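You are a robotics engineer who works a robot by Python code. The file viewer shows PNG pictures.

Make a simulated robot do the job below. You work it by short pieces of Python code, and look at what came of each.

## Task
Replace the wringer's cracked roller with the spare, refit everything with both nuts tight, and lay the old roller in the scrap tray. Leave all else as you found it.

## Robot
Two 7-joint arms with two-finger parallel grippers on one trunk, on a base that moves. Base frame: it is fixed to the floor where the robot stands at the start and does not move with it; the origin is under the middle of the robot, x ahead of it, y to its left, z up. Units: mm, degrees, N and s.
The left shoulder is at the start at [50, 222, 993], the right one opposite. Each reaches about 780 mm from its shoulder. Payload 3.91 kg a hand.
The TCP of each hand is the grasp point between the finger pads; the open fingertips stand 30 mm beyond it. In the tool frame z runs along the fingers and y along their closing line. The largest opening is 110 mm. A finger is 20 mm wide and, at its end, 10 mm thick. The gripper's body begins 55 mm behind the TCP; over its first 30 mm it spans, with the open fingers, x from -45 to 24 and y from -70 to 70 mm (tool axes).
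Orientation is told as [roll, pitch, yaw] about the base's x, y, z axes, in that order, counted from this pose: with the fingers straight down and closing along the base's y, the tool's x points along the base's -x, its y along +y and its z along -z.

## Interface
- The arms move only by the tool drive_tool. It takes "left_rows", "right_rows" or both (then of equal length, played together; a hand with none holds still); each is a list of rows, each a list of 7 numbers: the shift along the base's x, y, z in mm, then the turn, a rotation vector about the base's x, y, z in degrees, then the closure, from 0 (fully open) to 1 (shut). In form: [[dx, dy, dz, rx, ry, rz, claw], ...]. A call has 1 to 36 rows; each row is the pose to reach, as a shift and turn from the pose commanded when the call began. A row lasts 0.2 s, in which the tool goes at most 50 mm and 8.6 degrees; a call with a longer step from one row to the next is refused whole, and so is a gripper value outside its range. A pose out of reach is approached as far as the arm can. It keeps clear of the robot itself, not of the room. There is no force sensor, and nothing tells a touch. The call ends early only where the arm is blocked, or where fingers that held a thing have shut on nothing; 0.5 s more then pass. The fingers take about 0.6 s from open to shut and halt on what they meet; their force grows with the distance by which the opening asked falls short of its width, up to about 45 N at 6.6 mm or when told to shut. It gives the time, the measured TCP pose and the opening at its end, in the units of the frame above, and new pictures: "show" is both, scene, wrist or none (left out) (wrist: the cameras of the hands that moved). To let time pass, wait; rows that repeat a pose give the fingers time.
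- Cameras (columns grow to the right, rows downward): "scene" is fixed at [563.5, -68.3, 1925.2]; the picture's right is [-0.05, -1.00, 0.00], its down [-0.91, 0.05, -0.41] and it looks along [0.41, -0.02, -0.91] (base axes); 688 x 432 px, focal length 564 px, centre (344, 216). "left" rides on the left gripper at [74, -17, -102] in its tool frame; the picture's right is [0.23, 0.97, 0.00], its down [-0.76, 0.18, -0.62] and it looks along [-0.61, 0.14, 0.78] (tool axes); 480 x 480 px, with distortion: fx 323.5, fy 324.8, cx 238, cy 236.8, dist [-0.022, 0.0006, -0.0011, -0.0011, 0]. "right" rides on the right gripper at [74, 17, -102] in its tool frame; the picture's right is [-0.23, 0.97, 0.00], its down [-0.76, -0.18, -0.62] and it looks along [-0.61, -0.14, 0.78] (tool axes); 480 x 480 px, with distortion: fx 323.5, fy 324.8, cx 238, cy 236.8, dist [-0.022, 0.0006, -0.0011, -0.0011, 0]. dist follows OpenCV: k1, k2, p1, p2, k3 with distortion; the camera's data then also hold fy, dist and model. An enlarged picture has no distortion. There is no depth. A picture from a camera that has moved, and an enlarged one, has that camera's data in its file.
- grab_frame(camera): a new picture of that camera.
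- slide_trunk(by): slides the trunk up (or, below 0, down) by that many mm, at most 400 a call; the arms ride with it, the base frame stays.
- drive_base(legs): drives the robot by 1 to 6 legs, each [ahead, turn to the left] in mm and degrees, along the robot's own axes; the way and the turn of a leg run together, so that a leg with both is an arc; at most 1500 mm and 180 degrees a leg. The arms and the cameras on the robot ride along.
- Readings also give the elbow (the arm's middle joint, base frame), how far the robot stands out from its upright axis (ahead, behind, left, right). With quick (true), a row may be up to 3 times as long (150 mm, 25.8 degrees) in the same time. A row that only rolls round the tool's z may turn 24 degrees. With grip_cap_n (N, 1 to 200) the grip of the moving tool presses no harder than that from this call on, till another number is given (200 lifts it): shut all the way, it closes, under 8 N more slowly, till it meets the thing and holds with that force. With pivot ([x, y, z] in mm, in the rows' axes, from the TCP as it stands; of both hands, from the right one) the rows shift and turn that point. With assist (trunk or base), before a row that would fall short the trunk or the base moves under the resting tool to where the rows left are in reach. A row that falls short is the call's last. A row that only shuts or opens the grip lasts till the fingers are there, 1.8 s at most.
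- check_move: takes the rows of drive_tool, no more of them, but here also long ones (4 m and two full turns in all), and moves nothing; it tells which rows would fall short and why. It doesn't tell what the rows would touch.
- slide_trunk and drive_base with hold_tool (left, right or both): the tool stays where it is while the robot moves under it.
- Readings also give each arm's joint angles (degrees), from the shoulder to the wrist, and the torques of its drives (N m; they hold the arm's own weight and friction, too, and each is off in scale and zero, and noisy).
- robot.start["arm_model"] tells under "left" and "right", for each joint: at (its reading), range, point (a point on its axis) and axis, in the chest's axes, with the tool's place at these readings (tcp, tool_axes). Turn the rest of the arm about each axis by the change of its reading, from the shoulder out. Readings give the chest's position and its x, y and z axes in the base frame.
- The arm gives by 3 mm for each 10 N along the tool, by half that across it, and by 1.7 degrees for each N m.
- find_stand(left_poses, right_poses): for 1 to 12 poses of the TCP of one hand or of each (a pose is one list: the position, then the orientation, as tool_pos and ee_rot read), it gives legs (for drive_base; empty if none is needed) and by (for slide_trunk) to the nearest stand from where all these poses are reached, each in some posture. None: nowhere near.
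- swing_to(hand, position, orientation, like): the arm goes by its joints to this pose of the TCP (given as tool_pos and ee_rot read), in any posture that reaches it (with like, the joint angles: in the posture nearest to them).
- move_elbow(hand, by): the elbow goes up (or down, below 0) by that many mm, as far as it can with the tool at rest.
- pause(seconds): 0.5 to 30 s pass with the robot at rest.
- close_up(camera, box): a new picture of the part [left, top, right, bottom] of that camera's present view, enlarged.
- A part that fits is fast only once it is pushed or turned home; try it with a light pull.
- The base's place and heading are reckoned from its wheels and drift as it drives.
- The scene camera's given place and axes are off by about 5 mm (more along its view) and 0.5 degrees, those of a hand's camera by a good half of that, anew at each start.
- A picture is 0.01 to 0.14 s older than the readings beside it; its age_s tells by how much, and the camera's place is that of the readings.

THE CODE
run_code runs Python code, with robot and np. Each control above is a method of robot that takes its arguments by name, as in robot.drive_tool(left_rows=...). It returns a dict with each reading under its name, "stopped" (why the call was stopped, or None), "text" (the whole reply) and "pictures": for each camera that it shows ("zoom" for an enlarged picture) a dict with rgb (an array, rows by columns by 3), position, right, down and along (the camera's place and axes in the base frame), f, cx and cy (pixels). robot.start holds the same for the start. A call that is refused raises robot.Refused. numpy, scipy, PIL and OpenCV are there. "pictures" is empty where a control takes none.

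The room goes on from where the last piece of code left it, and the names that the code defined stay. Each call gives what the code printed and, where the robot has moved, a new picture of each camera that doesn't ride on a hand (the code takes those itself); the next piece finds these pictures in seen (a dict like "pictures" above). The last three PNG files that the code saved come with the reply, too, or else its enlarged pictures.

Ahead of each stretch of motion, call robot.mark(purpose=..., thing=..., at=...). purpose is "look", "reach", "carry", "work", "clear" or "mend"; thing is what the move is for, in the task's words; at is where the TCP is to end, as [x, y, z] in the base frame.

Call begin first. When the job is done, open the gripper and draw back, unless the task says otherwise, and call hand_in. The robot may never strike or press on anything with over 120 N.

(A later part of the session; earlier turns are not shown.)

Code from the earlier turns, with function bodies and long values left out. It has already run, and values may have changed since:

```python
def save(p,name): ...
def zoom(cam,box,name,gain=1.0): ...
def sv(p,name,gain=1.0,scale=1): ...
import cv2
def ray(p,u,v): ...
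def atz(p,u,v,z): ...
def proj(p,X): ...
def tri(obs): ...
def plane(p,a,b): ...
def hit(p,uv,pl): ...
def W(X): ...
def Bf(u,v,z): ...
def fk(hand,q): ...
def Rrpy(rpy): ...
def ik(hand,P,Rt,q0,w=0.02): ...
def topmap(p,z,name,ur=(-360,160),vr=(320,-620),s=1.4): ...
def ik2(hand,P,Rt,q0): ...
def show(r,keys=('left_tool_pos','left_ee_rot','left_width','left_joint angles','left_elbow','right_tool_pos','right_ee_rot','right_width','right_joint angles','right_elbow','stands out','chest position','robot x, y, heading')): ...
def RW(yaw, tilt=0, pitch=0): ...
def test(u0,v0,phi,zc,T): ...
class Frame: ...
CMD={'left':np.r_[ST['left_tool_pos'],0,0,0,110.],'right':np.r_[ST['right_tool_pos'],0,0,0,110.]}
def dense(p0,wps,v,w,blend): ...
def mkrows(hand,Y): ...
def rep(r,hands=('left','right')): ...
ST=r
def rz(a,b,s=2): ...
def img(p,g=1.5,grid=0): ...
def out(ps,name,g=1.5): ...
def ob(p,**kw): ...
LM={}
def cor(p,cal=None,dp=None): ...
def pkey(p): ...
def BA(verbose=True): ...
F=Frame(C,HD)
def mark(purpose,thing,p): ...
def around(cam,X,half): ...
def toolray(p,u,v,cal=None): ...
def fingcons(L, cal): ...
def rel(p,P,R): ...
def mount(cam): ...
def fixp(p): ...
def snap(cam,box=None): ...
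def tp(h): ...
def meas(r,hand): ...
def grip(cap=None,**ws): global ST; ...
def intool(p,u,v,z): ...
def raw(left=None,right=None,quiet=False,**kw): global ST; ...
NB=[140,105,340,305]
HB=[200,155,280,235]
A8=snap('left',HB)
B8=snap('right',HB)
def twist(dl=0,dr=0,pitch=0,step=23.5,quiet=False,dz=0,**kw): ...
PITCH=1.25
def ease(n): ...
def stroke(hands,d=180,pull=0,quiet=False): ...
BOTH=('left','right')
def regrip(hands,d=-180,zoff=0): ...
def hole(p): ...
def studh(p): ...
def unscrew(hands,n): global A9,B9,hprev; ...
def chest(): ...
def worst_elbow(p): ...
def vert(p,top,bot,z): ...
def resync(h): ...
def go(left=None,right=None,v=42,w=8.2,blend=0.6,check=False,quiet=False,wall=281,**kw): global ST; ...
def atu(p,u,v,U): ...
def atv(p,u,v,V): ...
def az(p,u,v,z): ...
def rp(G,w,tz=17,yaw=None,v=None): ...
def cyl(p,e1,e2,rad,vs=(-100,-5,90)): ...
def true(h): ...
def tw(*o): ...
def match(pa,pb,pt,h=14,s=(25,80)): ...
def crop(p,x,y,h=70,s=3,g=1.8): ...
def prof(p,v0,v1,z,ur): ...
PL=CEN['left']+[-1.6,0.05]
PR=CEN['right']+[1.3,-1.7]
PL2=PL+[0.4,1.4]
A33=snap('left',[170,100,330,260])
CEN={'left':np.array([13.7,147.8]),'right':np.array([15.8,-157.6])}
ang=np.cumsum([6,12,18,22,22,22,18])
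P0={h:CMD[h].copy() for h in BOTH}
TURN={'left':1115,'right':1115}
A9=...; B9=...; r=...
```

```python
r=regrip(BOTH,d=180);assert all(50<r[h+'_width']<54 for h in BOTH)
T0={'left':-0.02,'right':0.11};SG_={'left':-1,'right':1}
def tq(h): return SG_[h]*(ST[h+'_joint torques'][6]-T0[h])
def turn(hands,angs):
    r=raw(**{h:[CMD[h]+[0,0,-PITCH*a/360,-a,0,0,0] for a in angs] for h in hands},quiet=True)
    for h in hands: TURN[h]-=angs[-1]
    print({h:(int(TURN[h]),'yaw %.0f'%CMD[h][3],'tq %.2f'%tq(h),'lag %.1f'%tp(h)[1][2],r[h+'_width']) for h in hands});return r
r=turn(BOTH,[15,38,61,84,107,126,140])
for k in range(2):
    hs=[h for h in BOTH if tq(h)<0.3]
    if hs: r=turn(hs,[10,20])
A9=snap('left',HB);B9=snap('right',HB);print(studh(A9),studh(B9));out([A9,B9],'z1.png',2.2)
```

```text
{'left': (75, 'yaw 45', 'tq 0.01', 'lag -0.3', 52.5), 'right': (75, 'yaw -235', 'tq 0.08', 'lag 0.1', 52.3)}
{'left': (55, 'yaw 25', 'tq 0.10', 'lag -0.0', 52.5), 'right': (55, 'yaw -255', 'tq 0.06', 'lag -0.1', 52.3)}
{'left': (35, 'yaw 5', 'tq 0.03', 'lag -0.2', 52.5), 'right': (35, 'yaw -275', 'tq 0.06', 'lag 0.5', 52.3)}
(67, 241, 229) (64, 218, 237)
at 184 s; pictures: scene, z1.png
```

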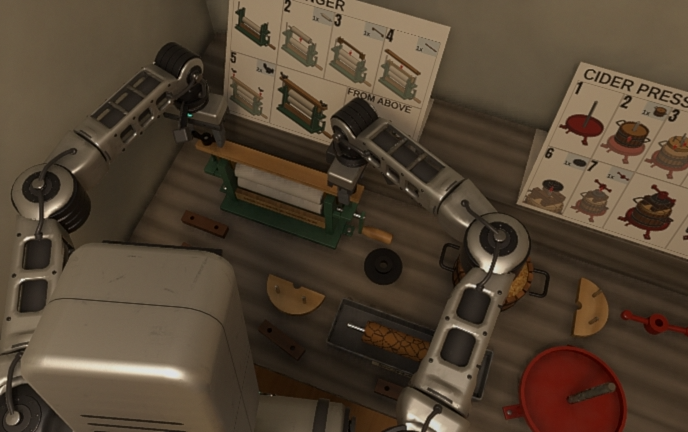

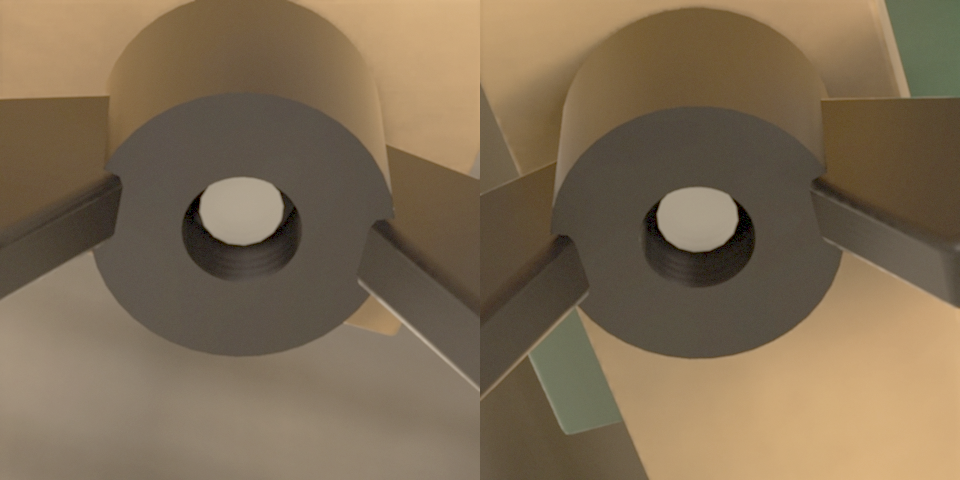

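```python
r=regrip(BOTH,d=180,zoff=-0.7);assert all(50<r[h+'_width']<54 for h in BOTH)
hs=list(BOTH)
for k in range(12):
    r=turn(hs,[6,12])
    hs=[h for h in hs if tq(h)<0.4]
    if not hs or r['stopped']: break
A9=snap('left',HB);B9=snap('right',HB);print(studh(A9),studh(B9));out([snap('left',NB),snap('right',NB)],'z1.png',2.0);rep(ST)
```

```text
{'left': (23, 'yaw 173', 'tq 0.13', 'lag 0.1', 52.5), 'right': (23, 'yaw -107', 'tq 0.15', 'lag 0.3', 52.4)}
{'left': (11, 'yaw 161', 'tq 0.25', 'lag 0.2', 52.5), 'right': (11, 'yaw -119', 'tq 0.27', 'lag 0.7', 52.4)}
{'left': (-1, 'yaw 149', 'tq 0.33', 'lag 0.7', 52.5), 'right': (-1, 'yaw -131', 'tq 0.67', 'lag 1.4', 52.4)}
{'left': (-13, 'yaw 137', 'tq 0.34', 'lag 0.2', 51.6)}
STOPPED stopped in row 2 (left hand): the held thing left the tool; the commanded pose is now the measured one
left P [ 13.42 150.5  996.28] dP [-0.28  2.7   0.06] dR [ 0.06  0.22 -0.18] w 19.6 elb [-270.  195. 1201.] 
    q [92.0, 19.0, -97.6, 46.9, -83.8, 86.5, -41.9] tq [16.58, -0.91, 4.67, -1.01, 0.0, -0.17, -0.06]
t 192.6 chest z 1195.4
t: 192.6
left_tool_pos: [1181.9, 168.3, 996.7]
left_ee_rot: [0.2, -0.1, 101.3]
left_width: 19.6
left_joint angles: [92.0, 19.0, -97.6, 46.9, -83.8, 86.5, -41.9]
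left_joint torques: [16.58, -0.91, 4.67, -1.01, 0.0, -0.17, -0.06]
left_elbow: [939.7, 322.7, 1201.2]
right_tool_pos: [1063.1, -112.9, 996.4]
right_ee_rot: [0.1, 0.0, -153.0]
right_width: 52.4
right_joint angles: [91.4, 23.5, -94.0, 74.5, -88.0, 87.0, 14.8]
right_joint torques: [13.67, 0.79, 6.11, -0.19, 0.11, 0.14, 0.2]
right_elbow: [832.0, -292.7, 1199.2]
left joints allow a turn about the tool's z of: [130.0, -210.0]
trunk travel left (down, up): [-437.0, 46.0]
robot x, y, heading: [560.2, 78.4, -9.1]
stands out: [667.0, 293.0, 365.0, 387.0]
chest position: [559.0, 82.6, 1195.4]
chest axes: [[0.9873, -0.159, 0.0], [0.159, 0.9873, -0.0001], [0.0, 0.0001, 1.0]]
stopped in row 2 (left hand): the held thing left the tool; the commanded pose is now the measured one
{'left': (-25, 'yaw 125', 'tq 0.04', 'lag -0.2', 19.6)}
(66, 247, 222) (66, 217, 238)
STOPPED stopped in row 2 (left hand): the held thing left the tool; the commanded pose is now the measured one
left P [ 13.42 150.5  996.28] dP [-0.28  2.7   0.06] dR [ 0.06  0.22 -0.18] w 19.6 elb [-270.  195. 1201.] 
    q [92.0, 19.0, -97.6, 46.9, -83.8, 86.5, -41.9] tq [16.58, -0.91, 4.67, -1.01, 0.0, -0.17, -0.06]
right P [  16.37 -158.48  994.92] dP [ 0.57 -0.88 -1.37] dR [-0.05 -0.21  1.4 ] w 52.4 elb [-124. -413. 1199.] 
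    q [91.4, 23.5, -94.0, 74.5, -88.0, 87.0, 14.8] tq [13.67, 0.79, 6.11, -0.19, 0.11, 0.14, 0.2]
t 192.6 chest z 1195.4
at 193 s; pictures: scene, z1.png
```

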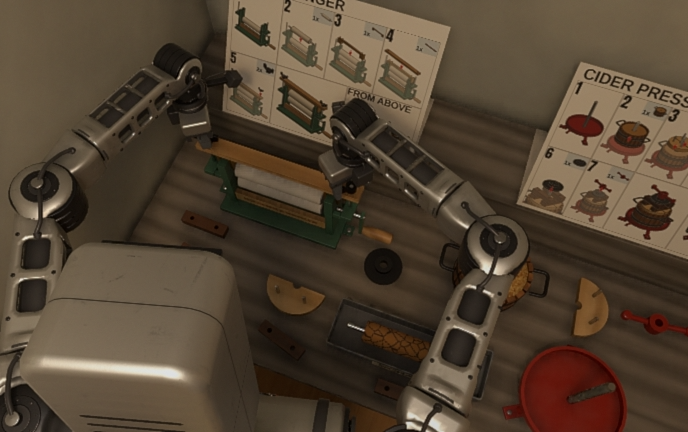

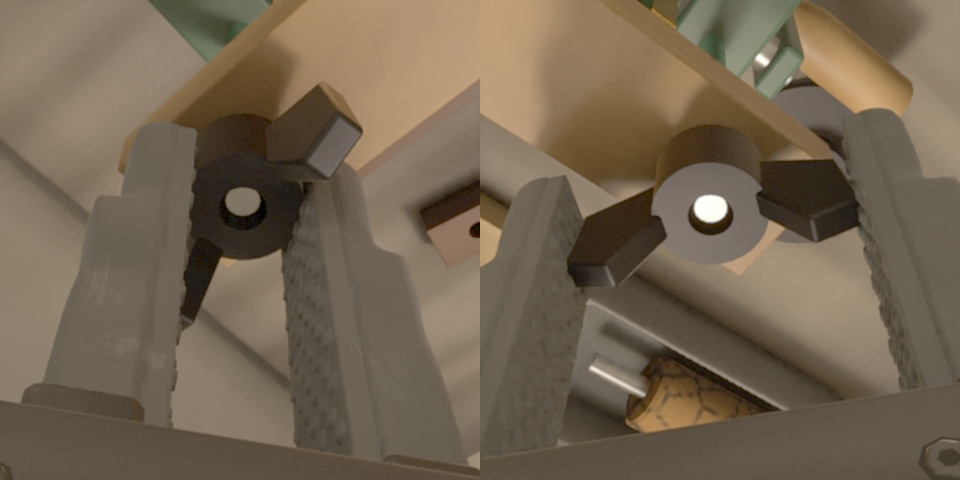

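```python
for h in BOTH:
    resync(h);CMD[h][4:6]=0
A34=snap('left',NB)
def wingyaw(p,tip,hub):
    t=intool(p,*tip,8.0);c=intool(p,*hub,19.4);d=F.R.T@p['R']@(t-c);return np.degrees(np.arctan2(-d[0],d[1]))%180,np.linalg.norm(d[:2]),c
print(wingyaw(A34,(334,147),(243,207)))
B20=snap('right',NB);print(wingyaw(B20,(356,221),(231,213)),wingyaw(B20,(111,274),(231,213)))
```

```text
left [ 13.46 149.83 996.49 124.78   0.01   0.22   0.  ]
right [  16.34 -157.28  995.66 -129.58   -0.06   -0.14    0.  ]
(np.float64(9.66274156607173), np.float64(22.10107226807629), array([ 2.37, -0.04, 19.4 ]))
(np.float64(51.411846246645496), np.float64(22.01044470553916), array([ 1.22,  0.26, 19.4 ])) (np.float64(52.861631684595025), np.float64(22.35482902214179), array([ 1.22,  0.26, 19.4 ]))
at 193 s; pictures: 503_zoom.png, 504_zoom.png
```

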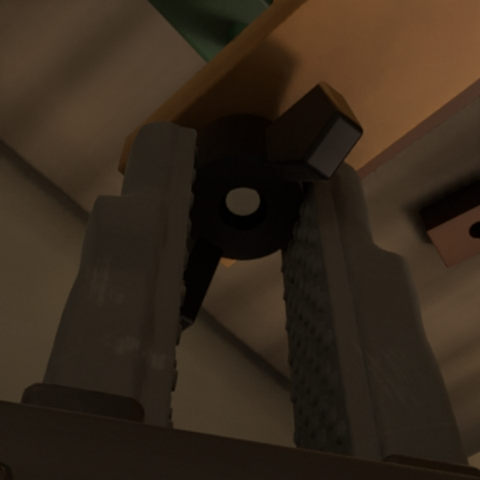

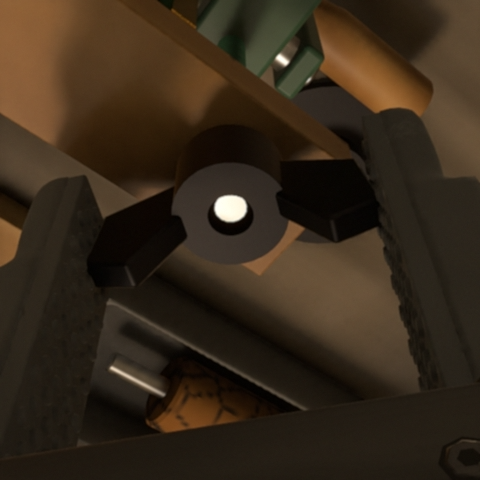

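```python
mark('mend','left nut',[*CEN['left'],996.5])
def turnL(angs,ex=2.0):
    p=CMD['left'];c=p[:3]+RW(p[3])@[ex,0,0]
    r=raw(left=[np.r_[c-RW(p[3]-a)@[ex,0,0]-[0,0,PITCH*a/360],p[3]-a,0,0,0] for a in angs],quiet=True)
    print('yaw %.0f'%CMD['left'][3],'tq %.2f'%tq('left'),'lag %.1f'%tp('left')[1][2],r['left_width']);return r
r=turnL([6,16,26,34])
for k in range(3):
    if tq('left')>0.55 or r['stopped']: break
    r=turnL([2.5,5])
A35=snap('left',NB);out([A34,A35],'z1.png',2.0);rep(ST)
```

```text
yaw 91 tq 0.27 lag 0.5 19.4
yaw 86 tq 0.27 lag 0.5 19.4
yaw 81 tq 0.49 lag 0.9 19.3
yaw 76 tq 0.53 lag 1.1 19.9
left P [ 13.67 149.56 995.47] dP [-1.42 -0.57 -0.84] dR [0.13 0.27 1.14] w 19.9 elb [-268.  195. 1200.] 
    q [91.5, 18.6, -96.3, 46.1, -85.1, 87.0, -90.1] tq [16.8, -0.99, 4.77, -0.77, -0.43, -0.49, -0.55]
right P [  16.36 -158.59  994.89] dP [ 0.02 -1.31 -0.77] dR [-0.03 -0.22  0.  ] w 52.4 elb [-123. -411. 1200.] 
    q [91.4, 23.5, -94.0, 74.4, -88.0, 87.0, 14.7] tq [13.43, 0.19, 6.13, -0.69, 0.1, 0.3, 0.12]
t 195.6 chest z 1195.3
at 196 s; pictures: scene, z1.png
```

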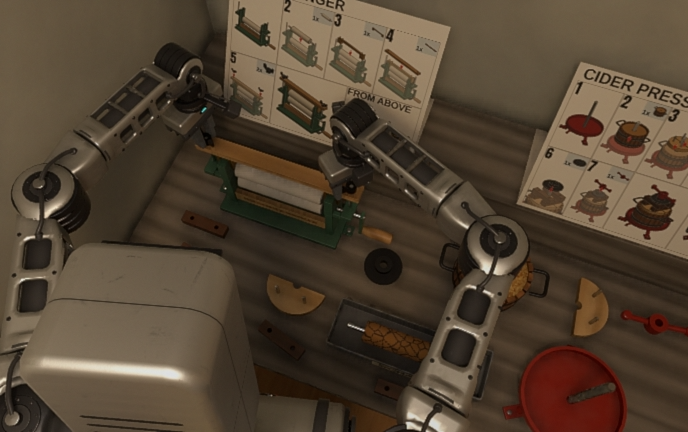

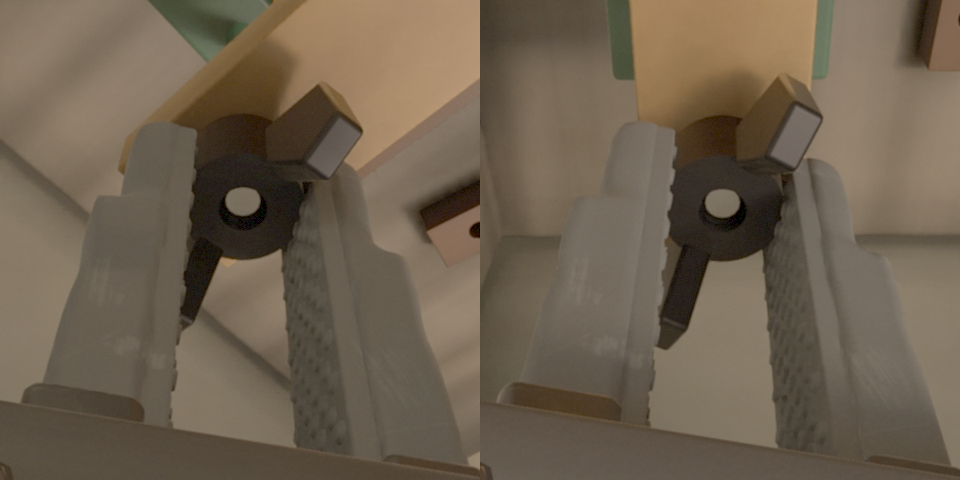

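```python
print(wingyaw(A35,(315,137),(242,208)),wingyaw(A35,(191,335),(242,208)))
A36=snap('left',HB);B21=snap('right',HB);print(studh(A36),studh(B21),'at first',studh(A8),studh(B8))
out([A36,B21],'z1.png',2.2)
```

```text
(np.float64(150.59879316280697), np.float64(22.02470309683506), array([ 2.12, -0.17, 19.4 ])) (np.float64(155.17470953927378), np.float64(22.08522117109167), array([ 2.12, -0.17, 19.4 ]))
(69, 246, 225) (65, 217, 238) at first (67, 239, 244) (64, 221, 252)
at 196 s; pictures: z1.png
```

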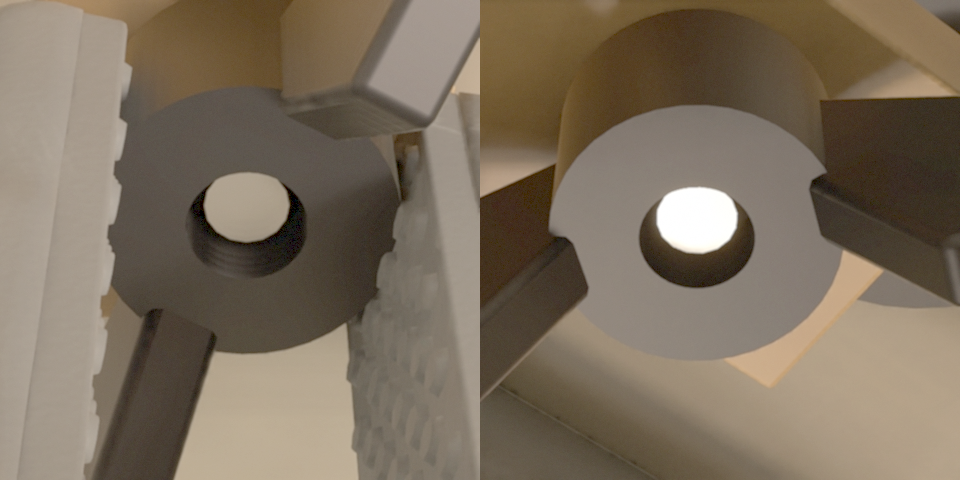

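```python
mark('clear','wringer nuts',[-45,45,1100])
pl=CMD['left'].copy();pl[3]+=0.6;pr=CMD['right'].copy()
r=raw(left=[np.r_[pl[:6],w] for w in(20,34,50)],right=[np.r_[pr[:6],w] for w in(54,64,72)],quiet=True);print(r['left_width'],r['right_width'])
assert r['left_width']>40 and r['right_width']>64
r=go(left=[[*pl[:2],1045,pl[3],0,0,54,20],[-45,45,1100,pl[3],0,0,80,32]],right=[[*pr[:2],1045,pr[3],0,0,72,20],[-130,-290,1090,pr[3],0,0,80]])
SF=snap('scene');sv(SF,'z1.png',1.6,2)
out([snap('scene',[150,105,265,177]),snap('scene',[290,160,405,232])],'z2.png',1.7)
out([snap('left'),snap('right')],'z3.png',1.6)
```

```text
49.8 72.5
left P [ -44.49   43.57 1099.63] dP [ 0.51 -1.43 -0.37] dR [0.25 0.09 0.2 ] w 79.0 elb [-283.  203. 1257.] 
    q [102.4, 21.0, -91.5, 73.1, -79.9, 96.4, -65.3] tq [14.58, 0.22, 6.01, -1.28, -0.03, -0.01, -0.07]
right P [-131.08 -289.13 1090.58] dP [-1.08  0.87  0.58] dR [ 0.05 -0.26 -0.03] w 78.3 elb [-189. -565. 1237.] 
    q [101.8, 56.3, -85.5, 122.8, -76.8, 98.3, 31.5] tq [8.08, -0.61, 5.49, -1.54, 0.06, 0.14, 0.06]
t 198.9 chest z 1195.4
at 199 s; pictures: scene, z1.png, z2.png, z3.png
```

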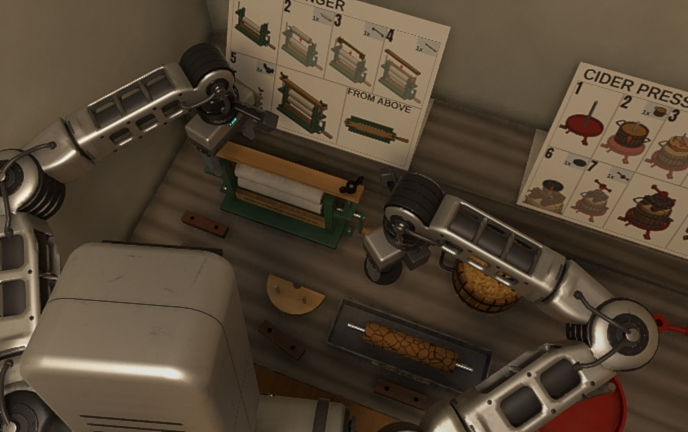

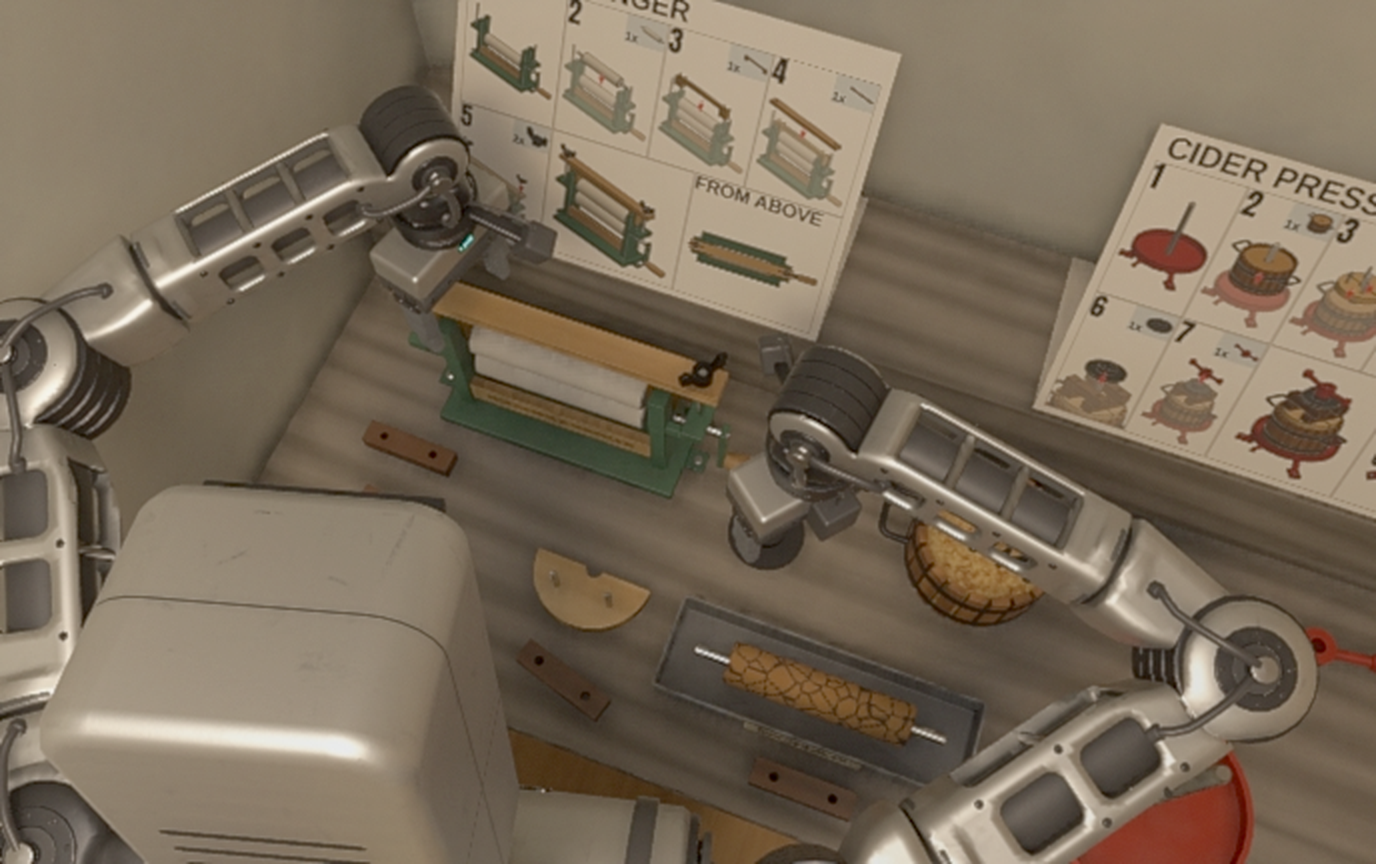

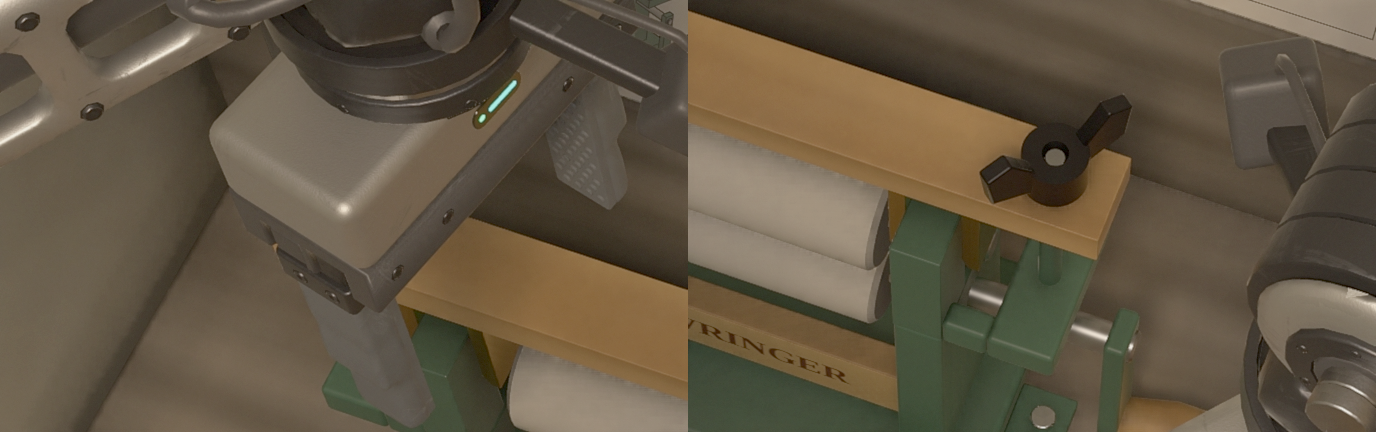

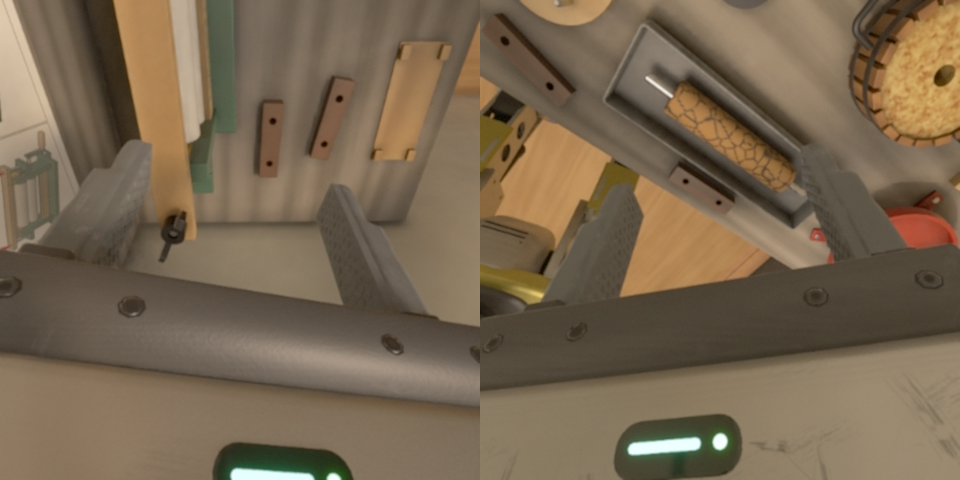

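```python
A37=snap('left',[133,195,213,275]);a=img(A37,2.2)
for s in(1,-1):
    X=F.W(LM['nutL'])+np.array([-np.sin(np.radians(151))*22*s,np.cos(np.radians(151))*22*s,11.4]);u,v=proj(cor(A37),F.B(X));cv2.circle(a,(int(u),int(v)),4,(255,0,0),-1)
u,v=proj(cor(A37),LM['nutL']);cv2.circle(a,(int(u),int(v)),4,(0,255,0),-1)
out([a],'z1.png')
p=snap('scene',[290,160,405,232]);d=az(p,308,172,988.7)-az(p,428,106,988.7);print(np.degrees(np.arctan2(-d[0],d[1]))%180)
```

```text
52.896260984844034
at 199 s; pictures: z1.png
```

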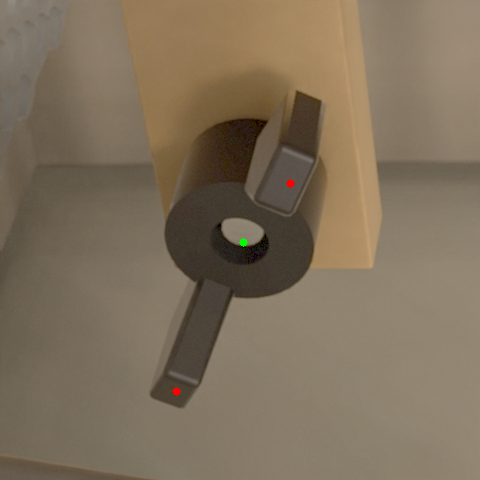

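Request:
hand_in()

```text
Handed in.
```

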